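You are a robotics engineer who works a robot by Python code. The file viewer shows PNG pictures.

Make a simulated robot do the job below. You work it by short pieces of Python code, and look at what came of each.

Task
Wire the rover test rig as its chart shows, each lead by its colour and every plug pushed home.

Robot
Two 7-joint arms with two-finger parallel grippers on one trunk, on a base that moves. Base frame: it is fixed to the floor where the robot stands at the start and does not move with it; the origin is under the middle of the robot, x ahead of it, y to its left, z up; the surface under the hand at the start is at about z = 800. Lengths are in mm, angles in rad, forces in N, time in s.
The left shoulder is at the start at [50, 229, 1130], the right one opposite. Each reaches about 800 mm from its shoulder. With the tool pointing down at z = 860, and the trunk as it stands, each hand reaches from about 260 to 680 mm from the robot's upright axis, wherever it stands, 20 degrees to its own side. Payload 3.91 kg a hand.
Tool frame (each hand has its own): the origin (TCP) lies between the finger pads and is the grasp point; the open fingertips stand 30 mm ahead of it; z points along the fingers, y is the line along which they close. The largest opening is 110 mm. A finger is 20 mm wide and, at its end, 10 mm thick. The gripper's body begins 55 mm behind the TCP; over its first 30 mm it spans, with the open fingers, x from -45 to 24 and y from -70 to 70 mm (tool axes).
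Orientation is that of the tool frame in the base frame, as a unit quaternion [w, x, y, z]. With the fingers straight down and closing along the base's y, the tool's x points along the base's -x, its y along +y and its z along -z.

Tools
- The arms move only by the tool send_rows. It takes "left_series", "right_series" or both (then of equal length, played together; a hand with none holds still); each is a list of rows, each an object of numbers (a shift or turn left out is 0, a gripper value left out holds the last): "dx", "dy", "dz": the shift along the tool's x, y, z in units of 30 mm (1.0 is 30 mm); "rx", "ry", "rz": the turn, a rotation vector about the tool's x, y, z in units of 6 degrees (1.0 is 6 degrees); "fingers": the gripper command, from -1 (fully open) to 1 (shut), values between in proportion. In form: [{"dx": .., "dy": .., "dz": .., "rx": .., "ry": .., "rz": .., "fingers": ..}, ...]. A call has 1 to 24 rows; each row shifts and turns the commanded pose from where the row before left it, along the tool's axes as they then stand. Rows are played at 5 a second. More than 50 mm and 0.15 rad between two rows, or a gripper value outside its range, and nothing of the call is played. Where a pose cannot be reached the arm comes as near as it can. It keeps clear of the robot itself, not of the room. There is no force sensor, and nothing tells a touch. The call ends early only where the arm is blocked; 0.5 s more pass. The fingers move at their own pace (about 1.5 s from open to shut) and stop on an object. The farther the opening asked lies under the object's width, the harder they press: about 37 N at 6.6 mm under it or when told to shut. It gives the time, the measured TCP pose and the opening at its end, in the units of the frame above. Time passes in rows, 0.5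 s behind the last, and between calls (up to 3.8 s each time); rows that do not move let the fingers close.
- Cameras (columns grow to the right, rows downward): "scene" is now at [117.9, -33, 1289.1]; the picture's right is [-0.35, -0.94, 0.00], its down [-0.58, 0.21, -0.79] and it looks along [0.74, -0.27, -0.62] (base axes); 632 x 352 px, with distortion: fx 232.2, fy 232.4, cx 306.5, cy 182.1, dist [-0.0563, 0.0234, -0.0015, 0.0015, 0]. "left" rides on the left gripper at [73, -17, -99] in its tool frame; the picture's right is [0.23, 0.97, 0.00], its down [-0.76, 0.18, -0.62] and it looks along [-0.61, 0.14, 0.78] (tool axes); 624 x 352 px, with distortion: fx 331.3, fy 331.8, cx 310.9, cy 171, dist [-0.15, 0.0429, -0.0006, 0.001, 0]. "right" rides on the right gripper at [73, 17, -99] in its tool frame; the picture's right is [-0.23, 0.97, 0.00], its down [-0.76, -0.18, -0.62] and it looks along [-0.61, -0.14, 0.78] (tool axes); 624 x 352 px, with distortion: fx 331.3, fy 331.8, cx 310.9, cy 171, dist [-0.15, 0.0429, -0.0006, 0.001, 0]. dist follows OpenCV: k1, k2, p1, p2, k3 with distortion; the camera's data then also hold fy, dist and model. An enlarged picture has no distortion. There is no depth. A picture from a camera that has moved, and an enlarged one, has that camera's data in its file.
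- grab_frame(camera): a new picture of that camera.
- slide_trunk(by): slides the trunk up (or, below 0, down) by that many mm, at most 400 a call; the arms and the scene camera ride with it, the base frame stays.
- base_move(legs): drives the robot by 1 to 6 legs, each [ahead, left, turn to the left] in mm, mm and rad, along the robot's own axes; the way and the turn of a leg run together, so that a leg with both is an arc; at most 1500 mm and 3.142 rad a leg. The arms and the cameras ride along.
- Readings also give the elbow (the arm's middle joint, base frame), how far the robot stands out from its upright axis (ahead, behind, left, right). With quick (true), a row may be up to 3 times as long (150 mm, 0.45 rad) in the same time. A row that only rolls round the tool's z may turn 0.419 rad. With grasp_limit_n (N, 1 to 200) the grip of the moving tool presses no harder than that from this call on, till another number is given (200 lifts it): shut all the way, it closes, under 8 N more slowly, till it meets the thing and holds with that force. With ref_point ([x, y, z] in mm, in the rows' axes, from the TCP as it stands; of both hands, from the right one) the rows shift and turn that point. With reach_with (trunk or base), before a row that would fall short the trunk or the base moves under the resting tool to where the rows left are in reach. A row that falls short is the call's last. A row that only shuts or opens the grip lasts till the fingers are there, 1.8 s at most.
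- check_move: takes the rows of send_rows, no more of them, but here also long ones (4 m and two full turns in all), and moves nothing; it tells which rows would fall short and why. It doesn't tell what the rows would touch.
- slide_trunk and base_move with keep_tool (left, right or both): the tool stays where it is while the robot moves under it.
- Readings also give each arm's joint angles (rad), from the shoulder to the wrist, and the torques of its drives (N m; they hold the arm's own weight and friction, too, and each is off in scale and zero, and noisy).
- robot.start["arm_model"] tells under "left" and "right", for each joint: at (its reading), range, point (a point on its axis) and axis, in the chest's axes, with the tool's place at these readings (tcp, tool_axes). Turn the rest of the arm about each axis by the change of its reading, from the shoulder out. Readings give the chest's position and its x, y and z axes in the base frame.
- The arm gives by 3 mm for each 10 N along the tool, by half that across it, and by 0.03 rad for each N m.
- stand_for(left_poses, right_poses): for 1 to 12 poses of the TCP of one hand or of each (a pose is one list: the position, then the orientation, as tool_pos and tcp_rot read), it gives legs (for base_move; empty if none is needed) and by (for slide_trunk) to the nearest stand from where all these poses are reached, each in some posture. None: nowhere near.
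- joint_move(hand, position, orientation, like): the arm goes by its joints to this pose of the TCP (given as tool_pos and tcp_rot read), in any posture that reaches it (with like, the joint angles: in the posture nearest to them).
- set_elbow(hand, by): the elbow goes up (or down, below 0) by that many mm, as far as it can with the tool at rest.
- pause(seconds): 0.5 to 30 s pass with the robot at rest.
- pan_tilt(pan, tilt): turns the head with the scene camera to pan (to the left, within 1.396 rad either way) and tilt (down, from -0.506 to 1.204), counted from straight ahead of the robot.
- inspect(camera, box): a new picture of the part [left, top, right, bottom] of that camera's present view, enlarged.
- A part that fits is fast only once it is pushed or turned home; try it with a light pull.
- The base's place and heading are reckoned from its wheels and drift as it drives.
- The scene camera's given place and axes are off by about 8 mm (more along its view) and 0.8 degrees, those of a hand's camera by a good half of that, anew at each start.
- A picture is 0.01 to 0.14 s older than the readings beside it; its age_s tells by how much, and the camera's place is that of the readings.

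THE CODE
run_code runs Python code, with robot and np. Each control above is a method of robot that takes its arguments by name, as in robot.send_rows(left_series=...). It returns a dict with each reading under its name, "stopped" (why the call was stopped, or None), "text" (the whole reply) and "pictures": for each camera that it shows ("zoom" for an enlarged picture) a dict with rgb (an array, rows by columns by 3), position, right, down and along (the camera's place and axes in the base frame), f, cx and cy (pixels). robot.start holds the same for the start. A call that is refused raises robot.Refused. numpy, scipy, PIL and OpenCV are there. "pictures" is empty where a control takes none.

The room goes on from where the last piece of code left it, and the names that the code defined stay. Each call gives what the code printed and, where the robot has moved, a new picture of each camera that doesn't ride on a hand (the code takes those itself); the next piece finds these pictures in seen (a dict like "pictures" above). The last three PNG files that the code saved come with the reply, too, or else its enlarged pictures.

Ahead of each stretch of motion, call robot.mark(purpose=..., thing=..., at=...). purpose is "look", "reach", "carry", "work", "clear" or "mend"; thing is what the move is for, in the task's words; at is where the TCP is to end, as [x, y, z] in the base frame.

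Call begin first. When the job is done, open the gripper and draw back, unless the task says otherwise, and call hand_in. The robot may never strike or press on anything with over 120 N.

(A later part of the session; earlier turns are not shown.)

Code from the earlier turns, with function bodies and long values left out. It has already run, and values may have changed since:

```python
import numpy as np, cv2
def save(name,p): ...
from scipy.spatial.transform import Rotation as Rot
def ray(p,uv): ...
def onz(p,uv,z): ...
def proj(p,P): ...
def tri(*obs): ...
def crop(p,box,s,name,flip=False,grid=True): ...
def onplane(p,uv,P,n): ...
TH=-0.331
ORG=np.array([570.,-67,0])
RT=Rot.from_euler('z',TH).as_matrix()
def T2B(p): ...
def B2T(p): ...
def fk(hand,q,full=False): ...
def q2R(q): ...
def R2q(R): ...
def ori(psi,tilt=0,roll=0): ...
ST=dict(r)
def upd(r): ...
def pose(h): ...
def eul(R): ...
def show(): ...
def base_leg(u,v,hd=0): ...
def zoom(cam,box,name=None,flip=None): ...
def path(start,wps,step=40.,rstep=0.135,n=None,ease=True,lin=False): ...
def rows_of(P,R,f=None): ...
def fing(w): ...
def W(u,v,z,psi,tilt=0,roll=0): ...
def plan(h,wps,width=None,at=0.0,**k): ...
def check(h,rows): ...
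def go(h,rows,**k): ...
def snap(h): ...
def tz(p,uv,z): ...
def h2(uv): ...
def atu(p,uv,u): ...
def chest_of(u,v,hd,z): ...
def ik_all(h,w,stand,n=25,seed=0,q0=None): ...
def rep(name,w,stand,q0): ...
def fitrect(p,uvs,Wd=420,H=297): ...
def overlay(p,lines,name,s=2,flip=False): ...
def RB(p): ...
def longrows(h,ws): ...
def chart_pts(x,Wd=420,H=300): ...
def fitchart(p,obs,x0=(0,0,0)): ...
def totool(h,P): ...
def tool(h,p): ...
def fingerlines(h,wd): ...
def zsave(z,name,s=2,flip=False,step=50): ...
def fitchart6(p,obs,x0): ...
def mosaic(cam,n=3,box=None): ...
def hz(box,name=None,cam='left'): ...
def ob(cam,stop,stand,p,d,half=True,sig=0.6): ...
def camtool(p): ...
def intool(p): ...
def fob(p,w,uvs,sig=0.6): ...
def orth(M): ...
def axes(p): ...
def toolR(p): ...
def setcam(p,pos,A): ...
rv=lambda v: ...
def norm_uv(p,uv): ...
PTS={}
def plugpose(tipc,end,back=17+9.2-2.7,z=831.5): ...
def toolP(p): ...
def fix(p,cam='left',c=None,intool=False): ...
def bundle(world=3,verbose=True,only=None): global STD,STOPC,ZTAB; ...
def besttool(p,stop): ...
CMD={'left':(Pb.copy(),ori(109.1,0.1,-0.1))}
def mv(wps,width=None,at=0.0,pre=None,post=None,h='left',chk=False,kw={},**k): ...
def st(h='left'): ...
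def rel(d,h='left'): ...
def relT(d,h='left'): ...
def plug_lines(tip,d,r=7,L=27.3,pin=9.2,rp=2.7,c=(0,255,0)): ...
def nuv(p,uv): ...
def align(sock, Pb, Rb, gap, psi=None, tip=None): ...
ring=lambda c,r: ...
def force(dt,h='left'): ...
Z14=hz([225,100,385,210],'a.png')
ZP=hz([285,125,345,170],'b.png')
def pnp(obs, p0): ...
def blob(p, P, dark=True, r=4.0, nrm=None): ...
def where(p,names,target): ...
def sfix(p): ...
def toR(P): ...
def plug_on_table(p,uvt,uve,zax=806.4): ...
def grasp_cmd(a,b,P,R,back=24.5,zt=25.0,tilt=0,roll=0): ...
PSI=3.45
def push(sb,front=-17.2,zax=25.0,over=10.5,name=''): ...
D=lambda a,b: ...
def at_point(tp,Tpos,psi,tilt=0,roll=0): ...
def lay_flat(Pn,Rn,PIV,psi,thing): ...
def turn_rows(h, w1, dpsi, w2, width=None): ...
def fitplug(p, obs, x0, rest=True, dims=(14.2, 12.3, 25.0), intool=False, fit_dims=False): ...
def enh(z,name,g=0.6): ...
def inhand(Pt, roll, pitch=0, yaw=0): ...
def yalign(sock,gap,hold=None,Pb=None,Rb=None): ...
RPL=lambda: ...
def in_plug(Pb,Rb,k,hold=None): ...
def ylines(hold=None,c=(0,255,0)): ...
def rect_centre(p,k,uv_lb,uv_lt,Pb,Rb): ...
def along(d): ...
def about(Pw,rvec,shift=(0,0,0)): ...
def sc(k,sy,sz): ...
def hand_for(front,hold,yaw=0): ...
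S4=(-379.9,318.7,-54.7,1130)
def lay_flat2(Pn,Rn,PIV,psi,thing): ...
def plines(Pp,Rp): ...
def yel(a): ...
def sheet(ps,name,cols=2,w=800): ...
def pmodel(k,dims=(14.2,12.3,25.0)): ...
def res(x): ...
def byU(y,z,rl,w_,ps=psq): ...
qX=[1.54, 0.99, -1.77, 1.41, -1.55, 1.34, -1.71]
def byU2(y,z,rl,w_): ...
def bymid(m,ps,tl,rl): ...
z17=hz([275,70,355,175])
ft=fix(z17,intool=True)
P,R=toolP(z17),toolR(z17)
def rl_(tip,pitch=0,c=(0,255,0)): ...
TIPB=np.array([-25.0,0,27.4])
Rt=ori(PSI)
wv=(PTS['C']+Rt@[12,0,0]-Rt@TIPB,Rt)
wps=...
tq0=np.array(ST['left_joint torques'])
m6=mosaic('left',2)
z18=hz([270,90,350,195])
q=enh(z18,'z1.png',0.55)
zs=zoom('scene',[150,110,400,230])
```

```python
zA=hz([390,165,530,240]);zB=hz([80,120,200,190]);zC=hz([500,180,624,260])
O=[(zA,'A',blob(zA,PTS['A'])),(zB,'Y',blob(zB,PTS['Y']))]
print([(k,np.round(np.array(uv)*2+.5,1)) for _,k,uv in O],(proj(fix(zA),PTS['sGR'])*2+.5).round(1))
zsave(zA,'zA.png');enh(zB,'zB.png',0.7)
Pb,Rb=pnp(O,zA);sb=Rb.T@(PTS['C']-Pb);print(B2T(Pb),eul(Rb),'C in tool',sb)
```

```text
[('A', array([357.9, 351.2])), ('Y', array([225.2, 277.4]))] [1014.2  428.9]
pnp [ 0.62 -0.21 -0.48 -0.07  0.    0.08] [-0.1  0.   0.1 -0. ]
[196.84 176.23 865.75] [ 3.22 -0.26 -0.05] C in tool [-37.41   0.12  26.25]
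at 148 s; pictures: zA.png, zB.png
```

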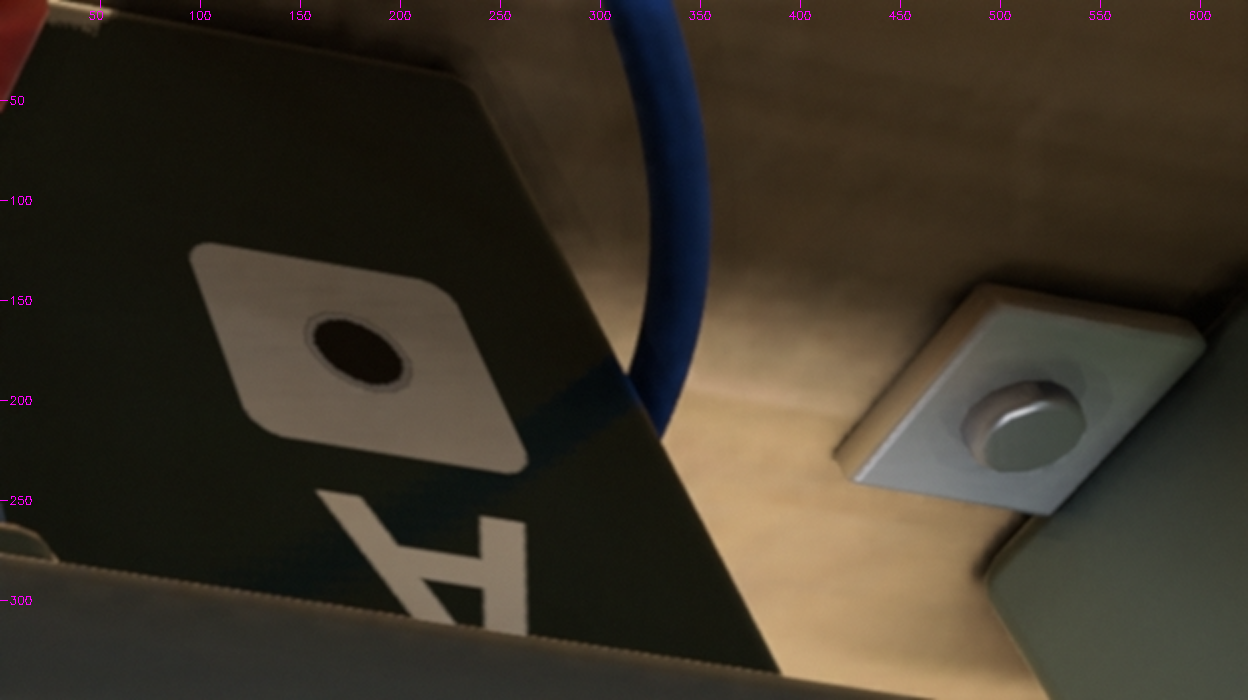

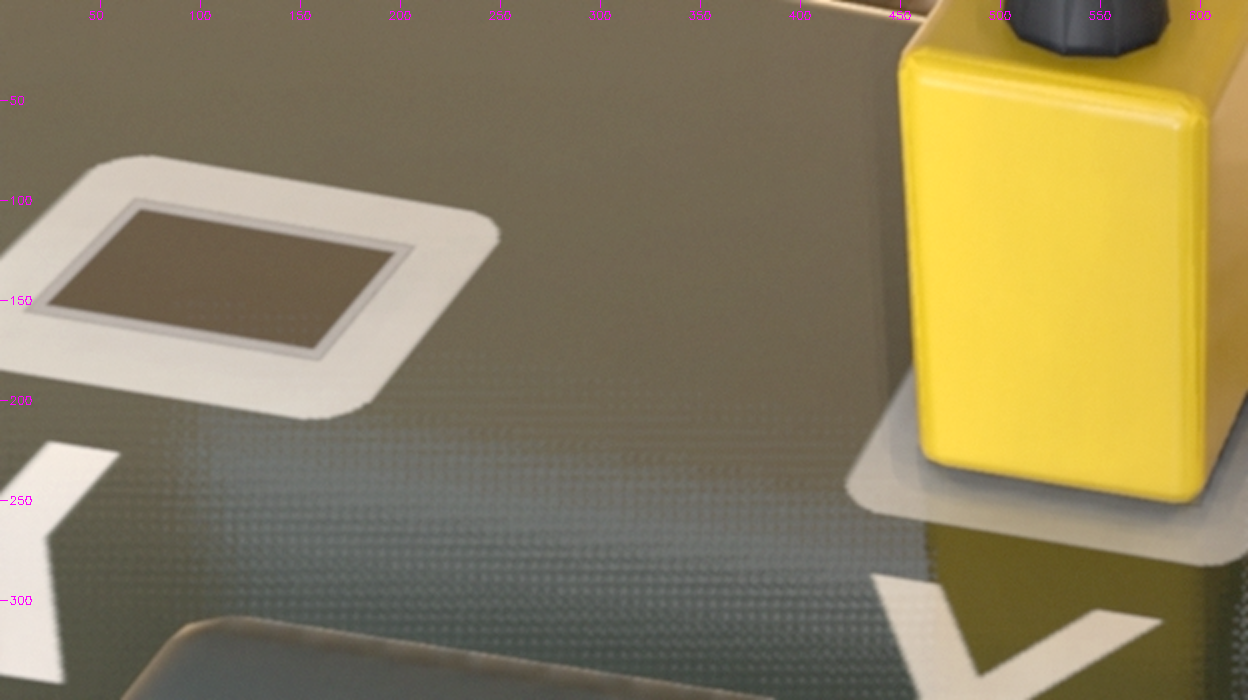

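```python
dz=26.05-TIPB[2];P0c=CMD['left']
w0=rel([-4,sb[1],dz]);w1=rel([sb[0]-TIPB[0]-5.0,sb[1],dz]);wH=rel([sb[0]+15.6-10.5,sb[1],dz])
robot.mark(purpose='work',thing='first plug of the blue lead into socket C',at=w1[0].tolist())
mv([w0,w1],n=5,lin=True,ease=False);st();print('force',force(np.array(ST['left_joint torques'])-tq0))
z19=hz([270,90,350,195]);q=enh(z19,'z1.png',0.55);overlay(fix(q,intool=True),rl_(TIPB),'z1.png')
zA=hz([400,140,540,220]);zB=hz([60,100,180,170])
Pb,Rb=pnp([(zA,'A',blob(zA,PTS['A'])),(zB,'Y',blob(zB,PTS['Y']))],zA);print(B2T(Pb),eul(Rb),'C in tool',Rb.T@(PTS['C']-Pb))
```

```text
left T [211.32 177.41 868.1 ] [ 3.09 -0.7   0.02] err [-3.19  0.04  0.02] w 11.3 elbow [ 139.  462. 1118.] q [1.53, 1.19, -1.74, 1.61, -1.58, 1.36, -1.71] t 149.2 None
force [ 4.53 -0.4   0.68]
pnp [ 0.8  -0.46 -0.8   0.36 -0.02 -0.43] [-0.2 -0.2  0.1  0.2]
[212.05 177.19 867.43] [ 3.11 -0.67 -0.05] C in tool [-22.38   0.06  27.84]
at 149 s; pictures: scene, z1.png
```

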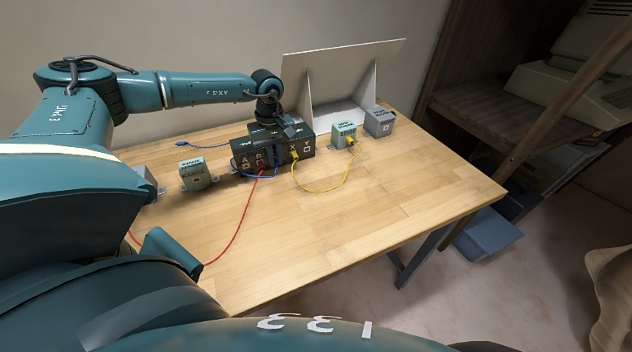

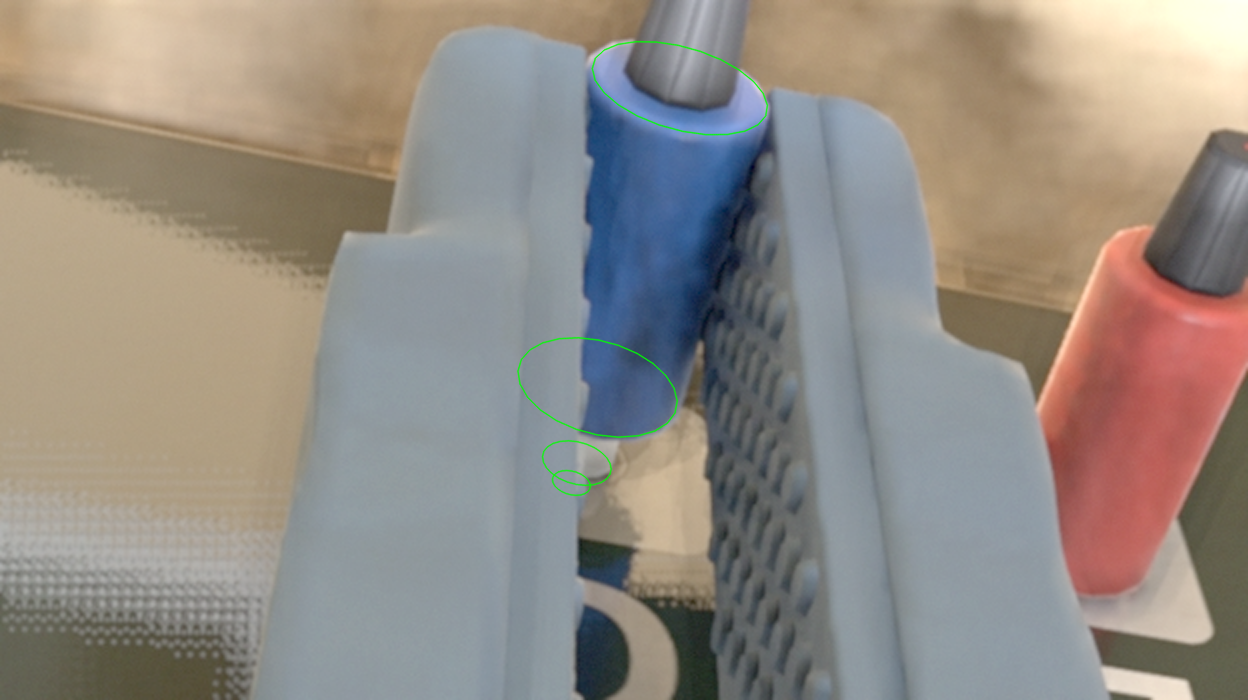

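```python
robot.mark(purpose='work',thing='first plug of the blue lead, pushed home in C',at=(wH[0]-RPL()[:,0]*10.5).tolist())
mv([wH],n=5,lin=True,ease=False);st();print('force',force(np.array(ST['left_joint torques'])-tq0))
z20=hz([270,90,350,195]);q=enh(z20,'z1.png',0.55);overlay(fix(q,intool=True),rl_(TIPB),'z1.png')
zA=hz([400,120,540,200]);zB=hz([50,85,170,155])
Pb,Rb=pnp([(zA,'A',blob(zA,PTS['A'])),(zB,'Y',blob(zB,PTS['Y']))],zA);print(B2T(Pb),eul(Rb),'C in tool',Rb.T@(PTS['C']-Pb))
```

```text
left T [220.05 176.6  867.6 ] [ 2.86 -1.67  0.34] err [-9.33 -1.66 -0.48] w 11.3 elbow [ 141.  458. 1119.] q [1.52, 1.18, -1.74, 1.55, -1.55, 1.37, -1.76] t 150.4 None
force [23.25 -3.39 -0.76]
pnp [ 0.15  0.69  0.63  0.27 -0.02 -0.61] [ 0.2 -0.2 -0.   0.2]
[219.33 177.42 867.72] [ 2.92 -1.68  0.28] C in tool [-15.6    0.12  27.95]
at 150 s; pictures: scene, z1.png
```

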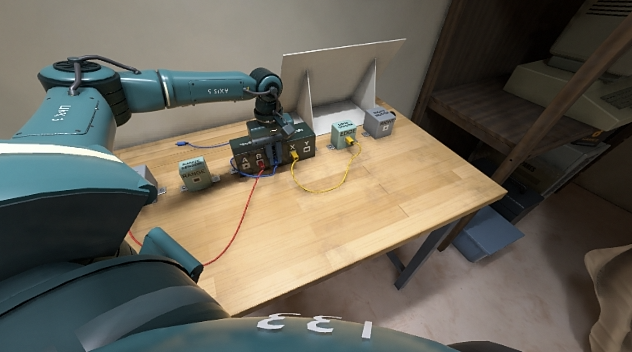

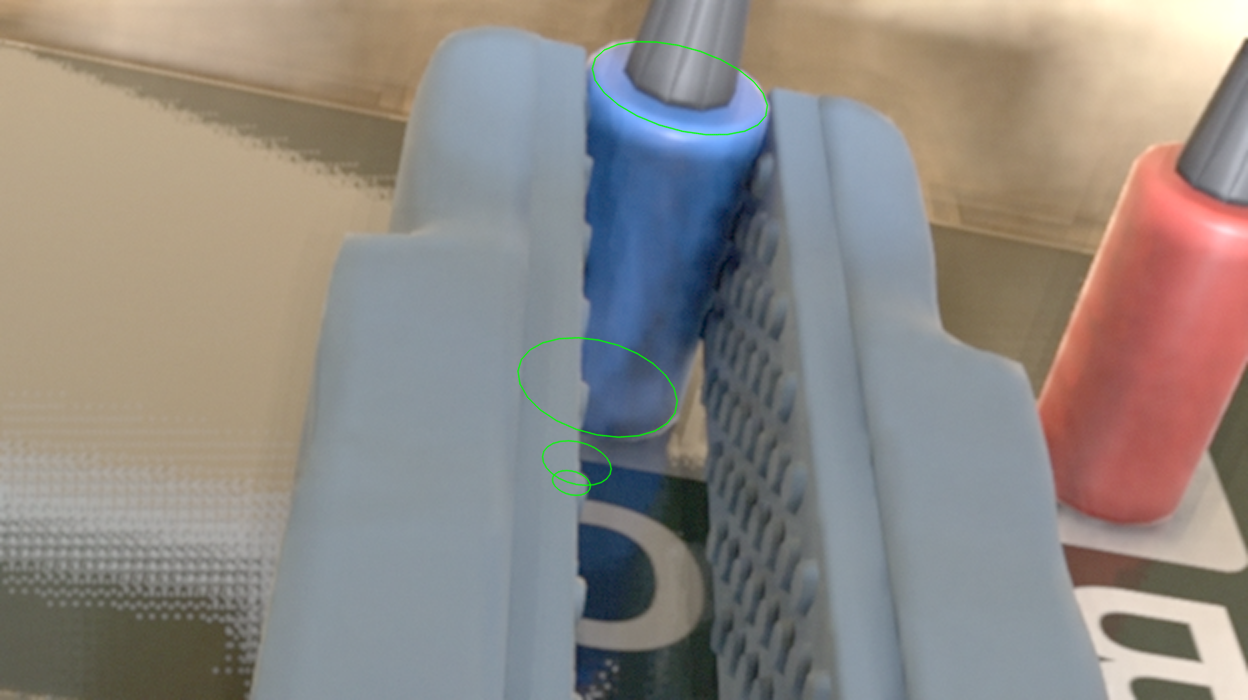

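```python
w=along(-13.5)
robot.mark(purpose='work',thing='first plug of the blue lead, tried with a light pull',at=(w[0]+RPL()[:,0]*3).tolist())
mv([w],n=3,lin=True,ease=False);st();print('force',force(np.array(ST['left_joint torques'])-tq0))
z21=hz([270,90,350,195]);q=enh(z21,'z1.png',0.55);overlay(fix(q,intool=True),rl_(TIPB),'z1.png')
zA=hz([400,120,540,200]);zB=hz([50,85,170,155])
Pb,Rb=pnp([(zA,'A',blob(zA,PTS['A'])),(zB,'Y',blob(zB,PTS['Y']))],zA);print(B2T(Pb),eul(Rb),'C in tool',Rb.T@(PTS['C']-Pb))
zs=zoom('scene',[170,130,215,156]);enh(zs,'zs.png',0.8)
```

```text
left T [218.11 177.94 867.  ] [ 3.34  0.14 -0.21] err [ 2.21  0.5  -1.08] w 11.3 elbow [ 138.  466. 1118.] q [1.52, 1.19, -1.73, 1.6, -1.59, 1.36, -1.72] t 151.5 None
force [-5.47  3.72  5.37]
pnp [ 0.11 -0.71  0.11 -0.33 -0.02  0.69] [-0.1  0.3  0.  -0.2]
[218.49 177.75 866.96] [ 3.2   0.15 -0.29] C in tool [-15.52  -0.05  27.67]
at 151 s; pictures: scene, z1.png, zs.png
```

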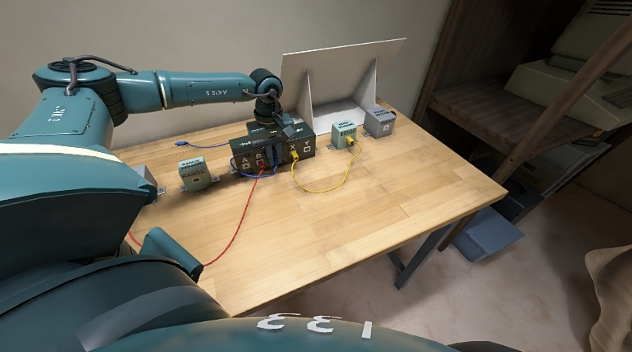

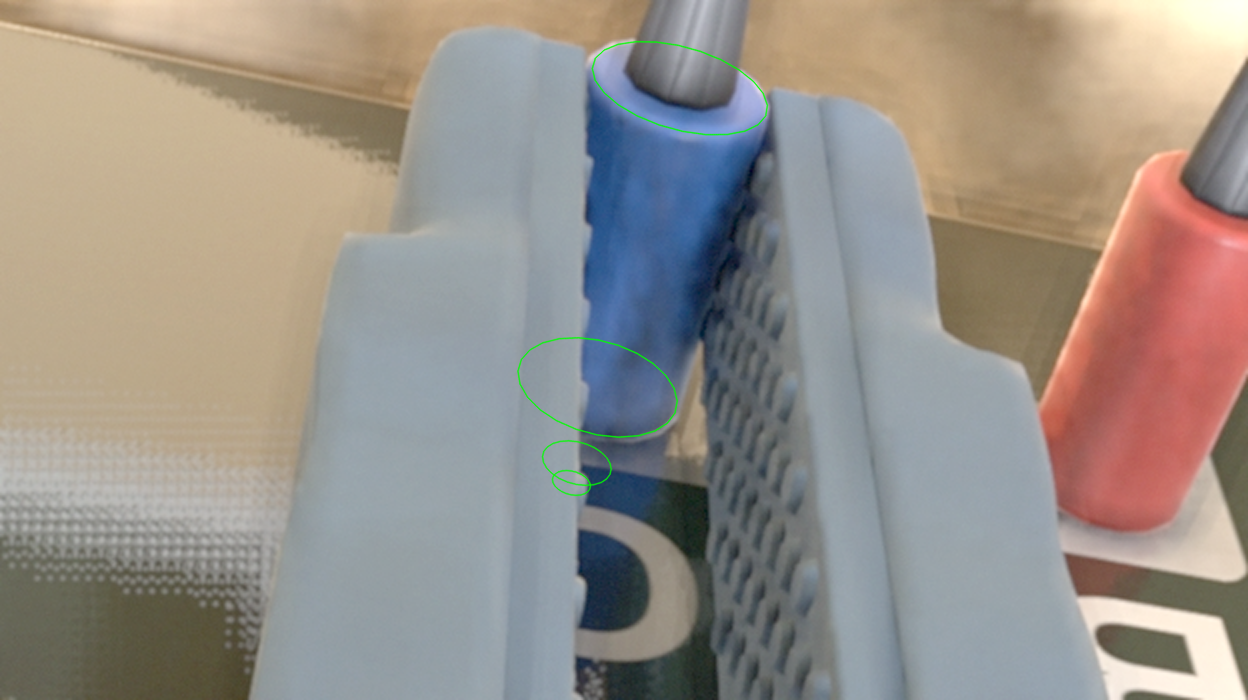

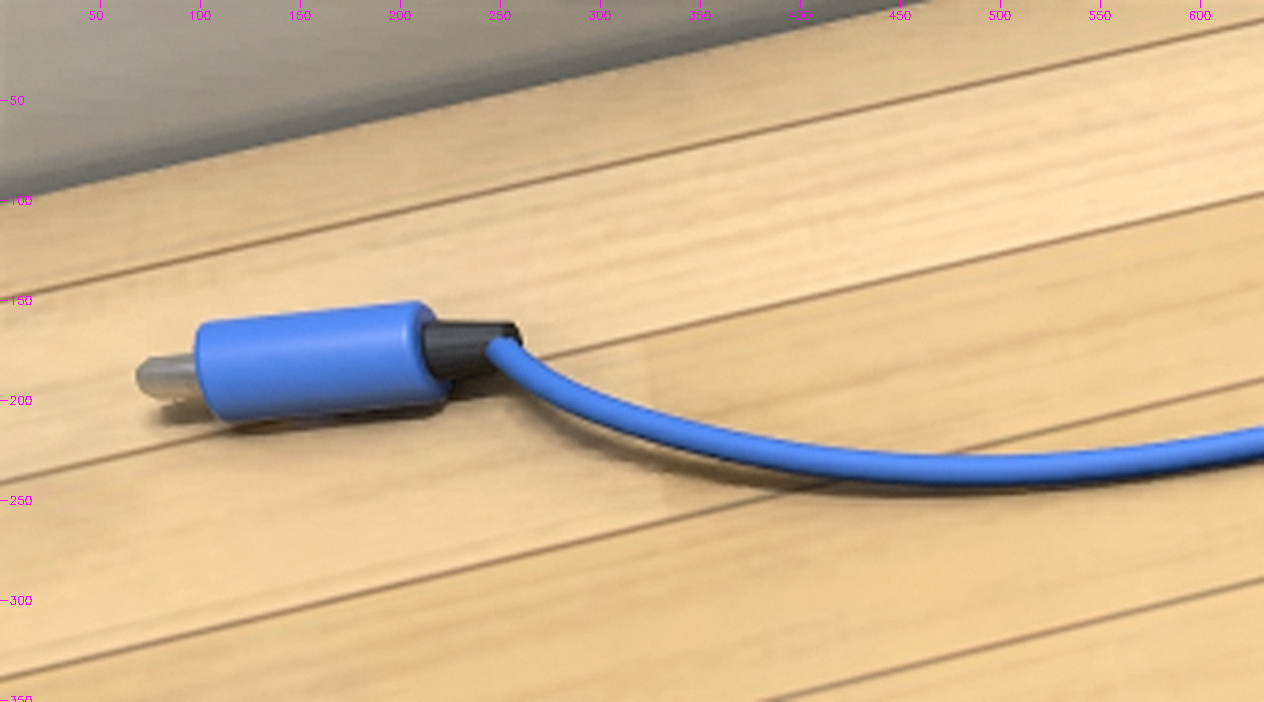

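```python
f=sfix(zs);a=onz(f,h2((138,377)),806.2);b=onz(f,h2((516,343)),806.2);print(B2T(a),B2T(b),np.linalg.norm(a-b))
d=RT.T@(a-b);psi2=np.degrees(np.arctan2(d[1],d[0]));print(psi2)
cen=a-(a-b)/np.linalg.norm(a-b)*24.5
qP=[1.57,1.62,-1.82,0.8,-1.4,1.43,-1.2]
for rl in(-3,-5,-7,-9,-12):
    rep(f'roll {rl}',at_point([0,0,26.5],B2T(cen),psi2,0,rl),S4,qP)
    rep(f'    pre {rl}',at_point([0,0,55],B2T(cen),psi2,0,rl),S4,qP)
S3_=(-334.8,-28.2+19,-20.8+1,1130)
for rl in(0,-8,-15): rep(f'RM roll {rl}',at_point([-15.6,0,27],B2T(PTS['RM'])+[10,0,0],3.45,0,rl),S3_,qX)
print(STD)
```

```text
[466.08 469.46 806.2 ] [456.94 424.52 806.2 ] 45.86135263359796
78.50182023973474
roll -3 []
    pre -3 []
roll -5 []
    pre -5 [([1.3, 1.12, -1.43, 0.23, -1.48, 1.34, -1.72], [142.0, 446.0, 1091.0], np.float64(0.2))]
roll -7 [([1.19, 1.11, -1.37, 0.24, -1.45, 1.26, -1.72], [140.0, 448.0, 1077.0], np.float64(0.21))]
    pre -7 [([1.25, 1.24, -1.42, 0.46, -1.48, 1.29, -1.6], [136.0, 481.0, 1095.0], np.float64(0.43))]
roll -9 [([1.19, 1.22, -1.48, 0.45, -1.38, 1.18, -1.62], [136.0, 478.0, 1085.0], np.float64(0.41))]
    pre -9 [([1.21, 1.3, -1.38, 0.59, -1.49, 1.24, -1.54], [131.0, 501.0, 1097.0], np.float64(0.56))]
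roll -12 [([1.15, 1.3, -1.45, 0.61, -1.4, 1.11, -1.53], [130.0, 504.0, 1091.0], np.float64(0.58))]
    pre -12 [([1.12, 1.37, -1.31, 0.74, -1.51, 1.18, -1.47], [124.0, 524.0, 1100.0], np.float64(0.7))]
RM roll 0 []
RM roll -8 [([1.44, -0.07, -1.58, 0.54, -1.56, 1.34, -2.13], [63.0, 47.0, 1090.0], np.float64(0.33))]
RM roll -15 [([1.42, 0.07, -1.55, 0.75, -1.56, 1.24, -2.07], [79.0, 86.0, 1082.0], np.float64(0.47))]
{3: array([ -8.36, -13.19, -16.11])}
at 151 s; pictures: none, as the robot has not moved
```

```python
wpre=at_point([0,0,54],B2T(cen),psi2,0,-8)
wps=[W(214,177,903,4),W(232,235,946,24),W(350,385,935,62,0,-4),at_point([0,0,80],B2T(cen)+[-6,-4,0],psi2,0,-8),wpre]
rows=plan('left',wps,step=46) if False else None
mv(wps,chk='only',step=46)
robot.mark(purpose='clear',thing='blue plug in C',at=wps[0][0].tolist())
go('left',[dict(fingers=fing(24))])
robot.mark(purpose='reach',thing='second plug of the blue lead',at=wps[-1][0].tolist())
r=mv(wps,step=46,chk=True);st()
m7=mosaic('left',2);save('m1.png',m7['rgb'])
z22=hz([250,40,400,160],'z1.png')
zs=zoom('scene',[225,135,305,185]);enh(zs,'zs.png',0.8)
```

```text
15 every row is in reach
15 every row is in reach
left T [452.96 446.55 859.8 ] [78.04  0.21 -7.77] err [-0.87 -0.4   0.13] w 24.2 elbow [ 135.  478. 1105.] q [1.4, 1.24, -1.77, 0.48, -1.27, 1.22, -1.62] t 155.5 None
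at 155 s; pictures: scene, m1.png, z1.png, zs.png
```

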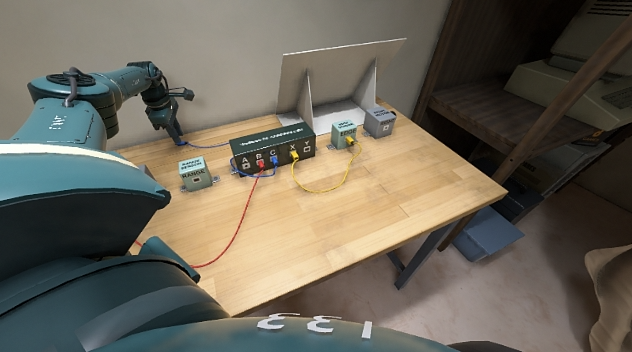

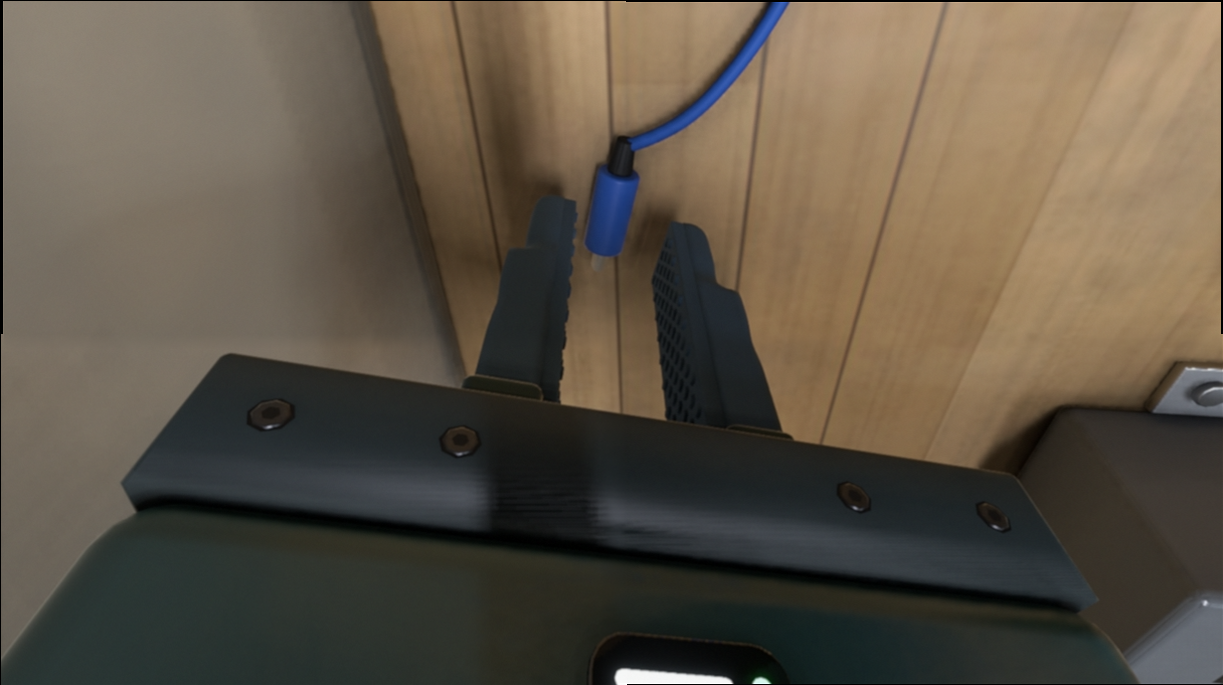

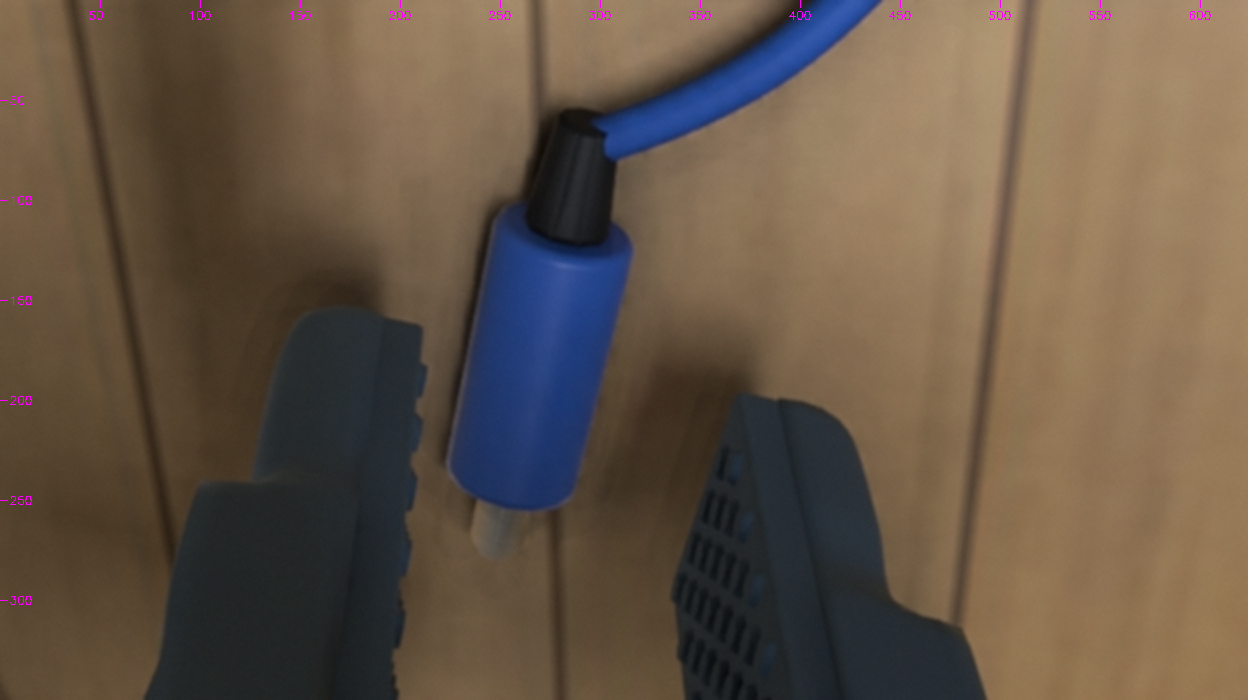

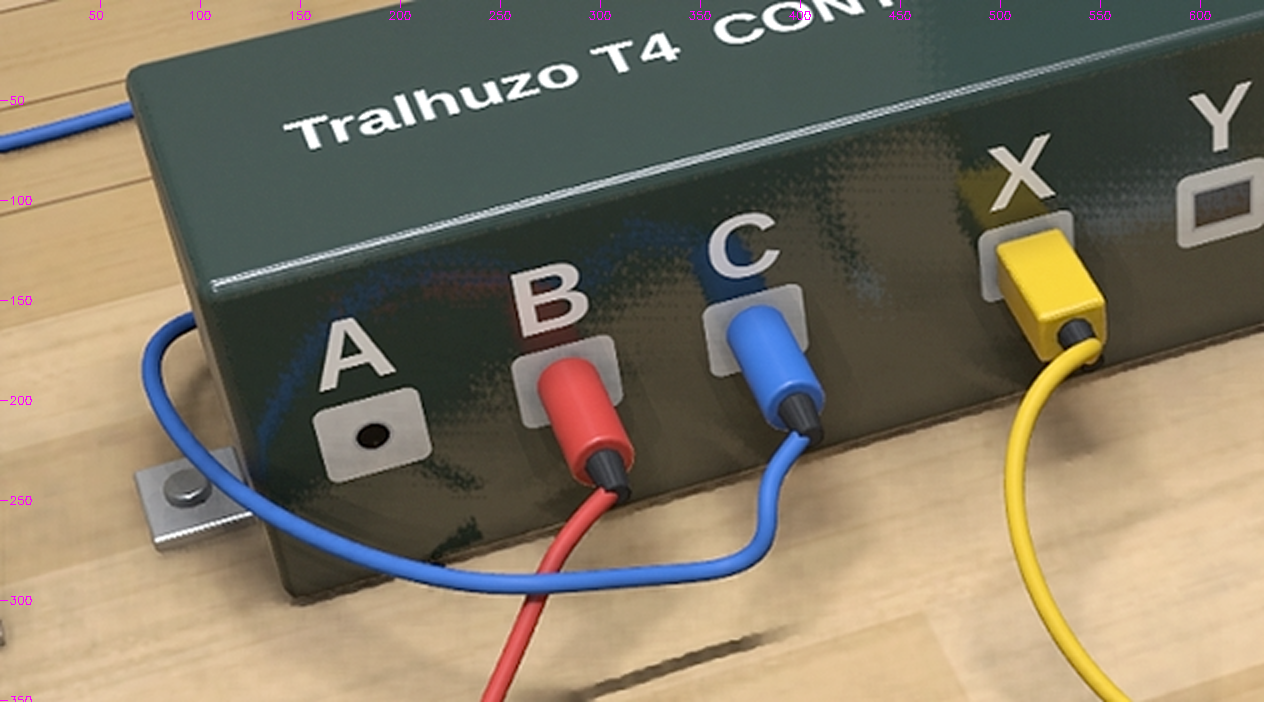

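```python
a,b,P,R=plug_on_table(z22,(494,545),(582,123),zax=806.2)
f=fix(m7);print('sLR',tz(f,(1211,394),805.2),B2T(PTS['sLR']))
w=grasp_cmd(a,b,P,R,back=25.0,zt=26.4,roll=-7.5);print(B2T(w[0]),eul(w[1]))
Pt=w[0]-CMD['left'][0]+P;print('lowest finger corner',(Pt+w[1]@[0,19.5,30])[2]-ZTAB)
robot.mark(purpose='reach',thing='second plug of the blue lead',at=w[0].tolist())
mv([w],n=3,width=19,post=[dict(fingers=1.0)],chk=True);st()
z23=hz([275,70,355,175]);q=enh(z23,'z1.png',0.55);overlay(fix(q,intool=True),rl_([-25,0,27]),'z1o.png')
```

```text
tip [-24.16  -0.23  53.82] end [19.83 -1.99 53.89] len 44.0 T [466.3  467.98 806.2 ] [458.92 424.57 806.2 ]
sLR [255.9  497.61 805.2 ] [256.07 498.59 805.24]
[458.66 445.16 832.66] [80.82 -0.22 -7.68]
lowest finger corner 0.23958890835069724
4 every row is in reach
left T [458.26 444.98 832.1 ] [80.77 -0.48 -7.73] err [-0.4  -0.17 -0.56] w 11.5 elbow [ 138.  435. 1076.] q [1.27, 1.08, -1.77, 0.16, -1.1, 1.23, -1.73] t 157.1 None
at 157 s; pictures: scene, z1.png, z1o.png
```

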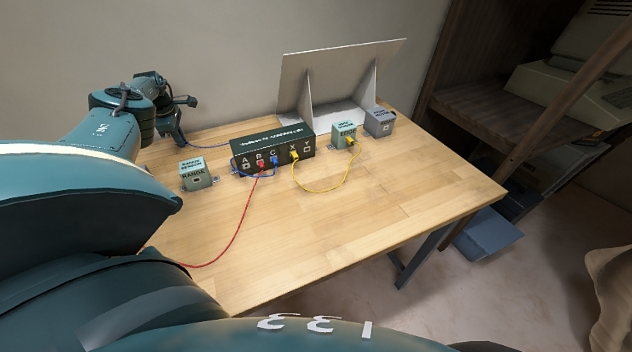

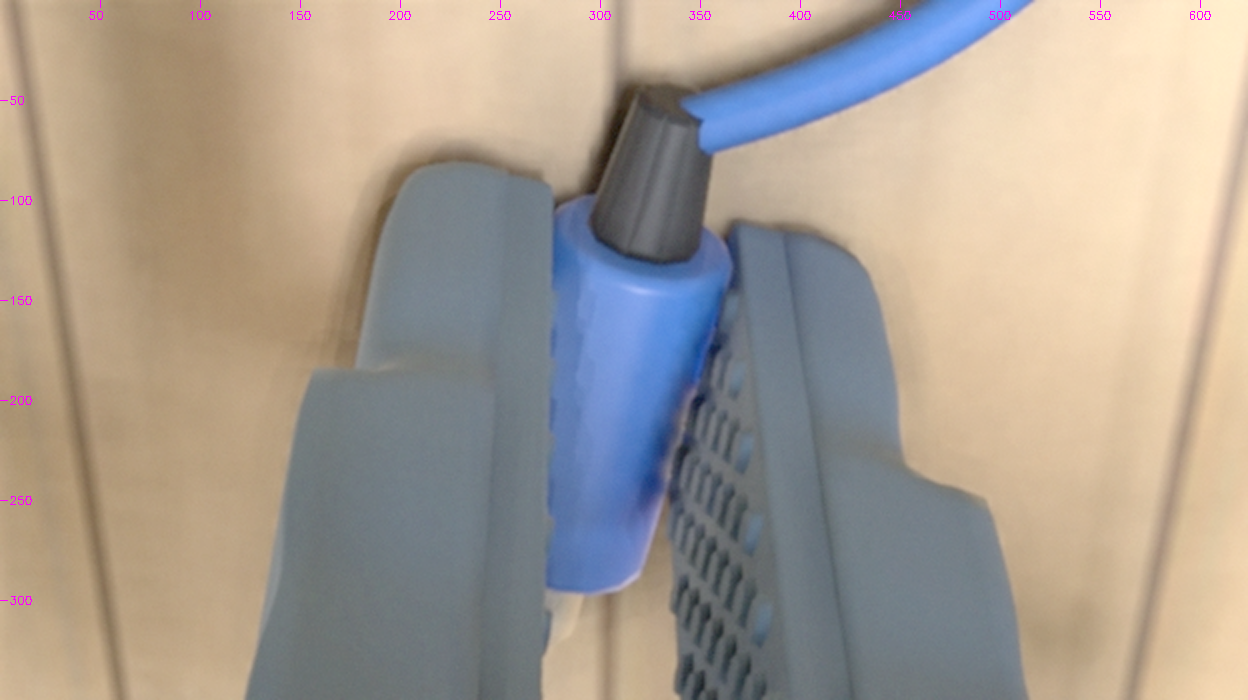

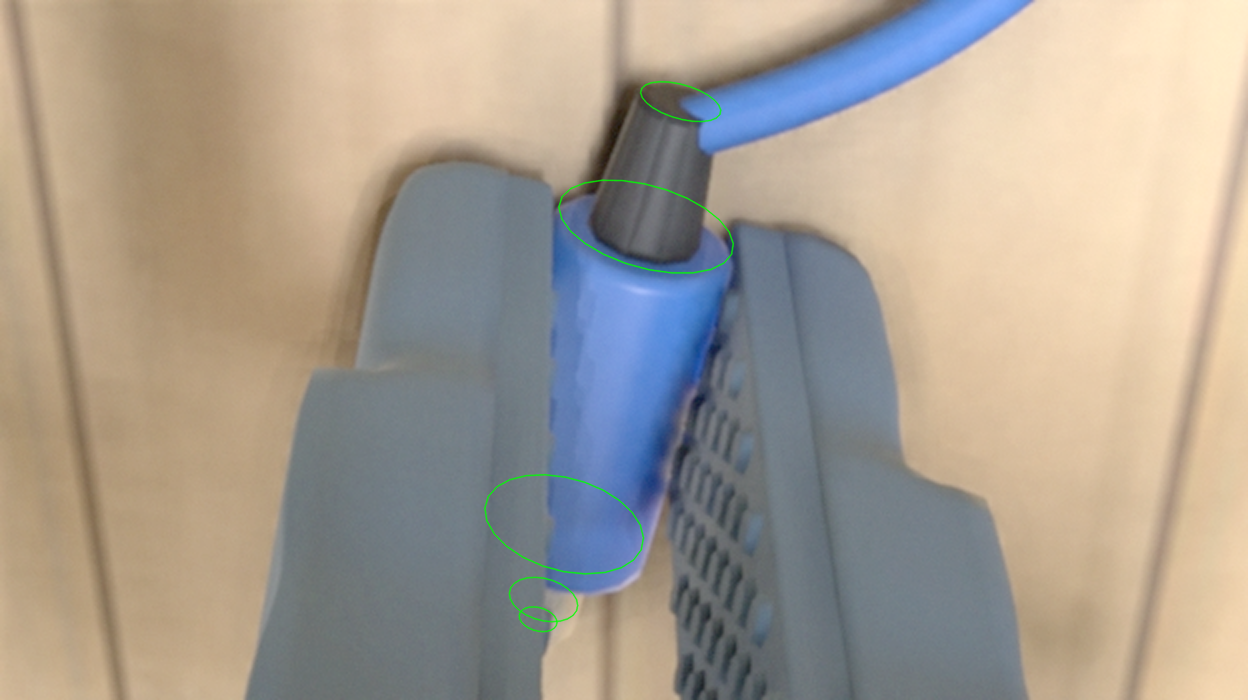

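```python
TIPB2=np.array([-26.0,0,26.3])
wps=[W(446,441,875,80,0,-8),W(378,392,960,66,0,-5),W(245,350,1040,42,6,0),W(70,335,1080,16,14,0)]
robot.mark(purpose='carry',thing='second plug of the blue lead, its cable drawn out to the front',at=wps[-1][0].tolist())
r=mv(wps,step=42,chk=True);st()
m8=mosaic('left',2);save('m1.png',m8['rgb'])
zs=zoom('scene',[130,60,400,240]);enh(zs,'zs.png',0.8)
```

```text
14 every row is in reach
left T [  71.07  337.2  1081.1 ] [16.09 14.02  0.12] err [1.07 2.2  1.1 ] w 11.5 elbow [  76.  600. 1160.] q [1.06, 1.69, -0.47, 2.42, -1.3, 2.02, -1.14] t 160.5 None
at 160 s; pictures: scene, m1.png, zs.png
```

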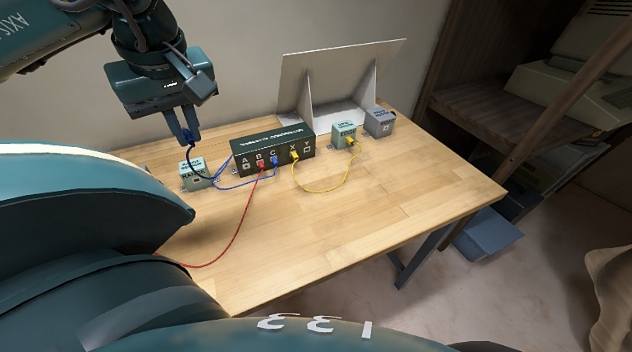

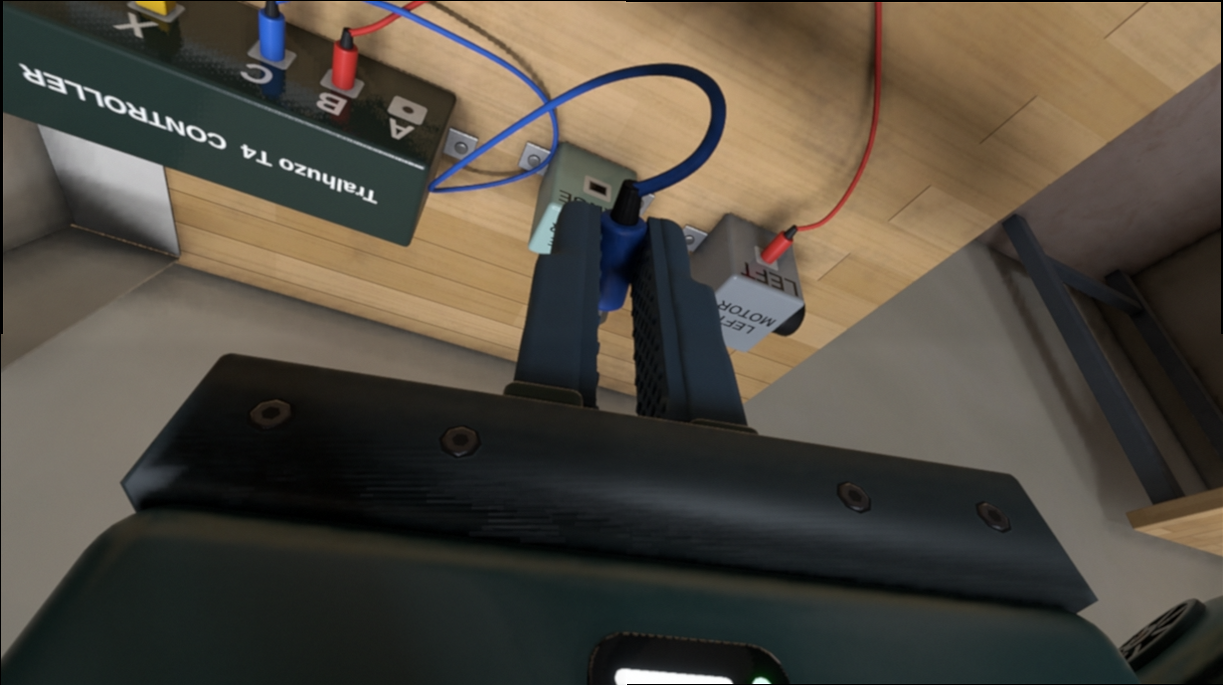

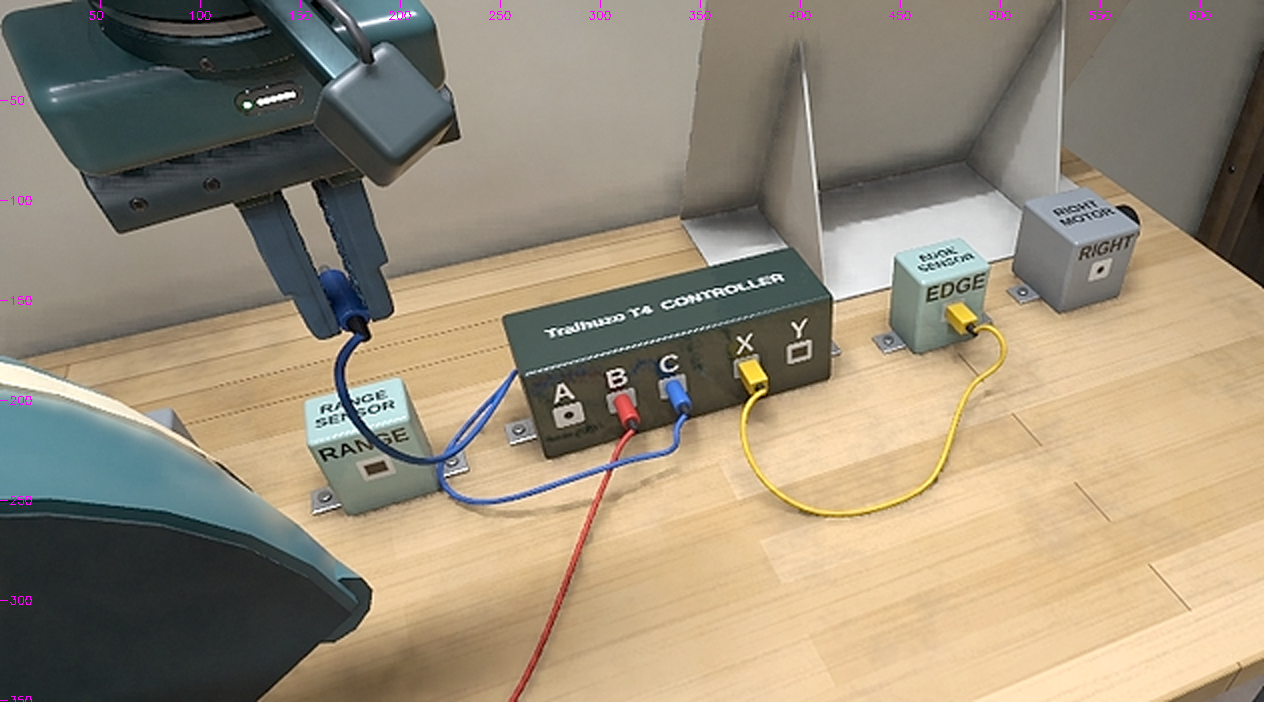

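```python
d3=STD[3];a3=d3[2]/1000
def s3to4(T):
    q=T2B(T)-ORG-np.array([d3[0],d3[1],0]);c,s=np.cos(-a3),np.sin(-a3)
    return B2T(ORG+np.array([c*q[0]-s*q[1],s*q[0]+c*q[1],q[2]]))
print('check B',s3to4([231.2,199.2,839.5]),B2T(PTS['B']))
p3=s3to4([-334.8,-28.2,0]);print('P3 in stand 4',p3,-20.8-np.degrees(a3))
print('chart grasp now',s3to4([397.1,-134.4,1044.4]),'orig',s3to4([133.1,221.2,1044.2]))
show()
leg=base_leg(p3[0]-9,p3[1]+2,np.radians(-19.0));print(leg)
x,y,a=ST['robot x, y, heading'];Pc=pose('left')[0]
loc=Rot.from_euler('z',-a).as_matrix()@(Pc-[x,y,0])
for t in np.linspace(0,1,6):
    dt=leg[2]*t;m=a+dt/2;k=np.sinc(dt/2/np.pi)*t
    pb=np.array([x+k*(np.cos(m)*leg[0]-np.sin(m)*leg[1]),y+k*(np.sin(m)*leg[0]+np.cos(m)*leg[1]),0])
    print(B2T(pb).round(),round(np.degrees(a+dt-TH),1),'hand',B2T(pb+Rot.from_euler('z',a+dt).as_matrix()@loc).round())
```

```text
check B [231.34 218.15 839.5 ] [231.74 218.38 839.48]
P3 in stand 4 [-330.93  -18.34    0.  ] -19.876741745332986
chart grasp now [ 402.59 -112.74 1044.4 ] orig [ 132.9   238.56 1044.2 ]
left T [  71.07  337.2  1081.1 ] psi,tilt,roll [16.09 14.02  0.12] w 11.5 elbow [  76.26  600.27 1159.8 ] q [1.06, 1.69, -0.47, 2.42, -1.3, 2.02, -1.14]
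right T [-416.77 -161.09 1155.2 ] psi,tilt,roll [-55.03  -0.     0.  ] w 109.9 elbow [-694.12  -47.88 1315.5 ] q [-0.28, 2.23, 0.65, 1.87, -0.89, 1.62, -2.52]
base [-380.26  318.83] -0.954 chest z 1129.5 t 160.5 stopped None out [420.0, 295.0, 604.0, 541.0]
[237.00405602415094, -248.08407304007338, 0.6223874421210773]
[-380.  319.    0.] -54.7 hand [  71.  337. 1081.]
[-389.  251.    0.] -47.5 hand [  56.  325. 1081.]
[-389.  182.    0.] -40.4 hand [  43.  311. 1081.]
[-381.  114.    0.] -33.3 hand [  32.  296. 1081.]
[-365.   48.    0.] -26.1 hand [  23.  279. 1081.]
[-340.  -16.    0.] -19.0 hand [  16.  262. 1081.]
at 160 s; pictures: none, as the robot has not moved
```

```python
robot.mark(purpose='carry',thing='second plug of the blue lead toward the RIGHT MOTOR',at=T2B([16,262,1081]).tolist())
r=upd(robot.base_move(legs=[leg]));print(r['stopped']);show();CMD['left']=pose('left')
ms2=mosaic('scene',3);save('ms.png',ms2['rgb'])
m9=mosaic('left',2);save('m1.png',m9['rgb'])
```

```text
None
left T [  16.96  244.8  1080.9 ] psi,tilt,roll [49.93 13.96  0.07] w 11.5 elbow [-128.64  467.57 1155.  ] q [1.06, 1.68, -0.47, 2.42, -1.3, 2.02, -1.15]
right T [-107.54 -439.4  1155.6 ] psi,tilt,roll [-20.55  -0.     0.  ] w 109.9 elbow [-400.55 -502.77 1315.4 ] q [-0.28, 2.23, 0.65, 1.87, -0.89, 1.62, -2.52]
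base [-348.19  -29.88] -0.356 chest z 1129.5 t 163.6 stopped None out [420.0, 295.0, 604.0, 541.0]
at 164 s; pictures: scene, ms.png, m1.png
```

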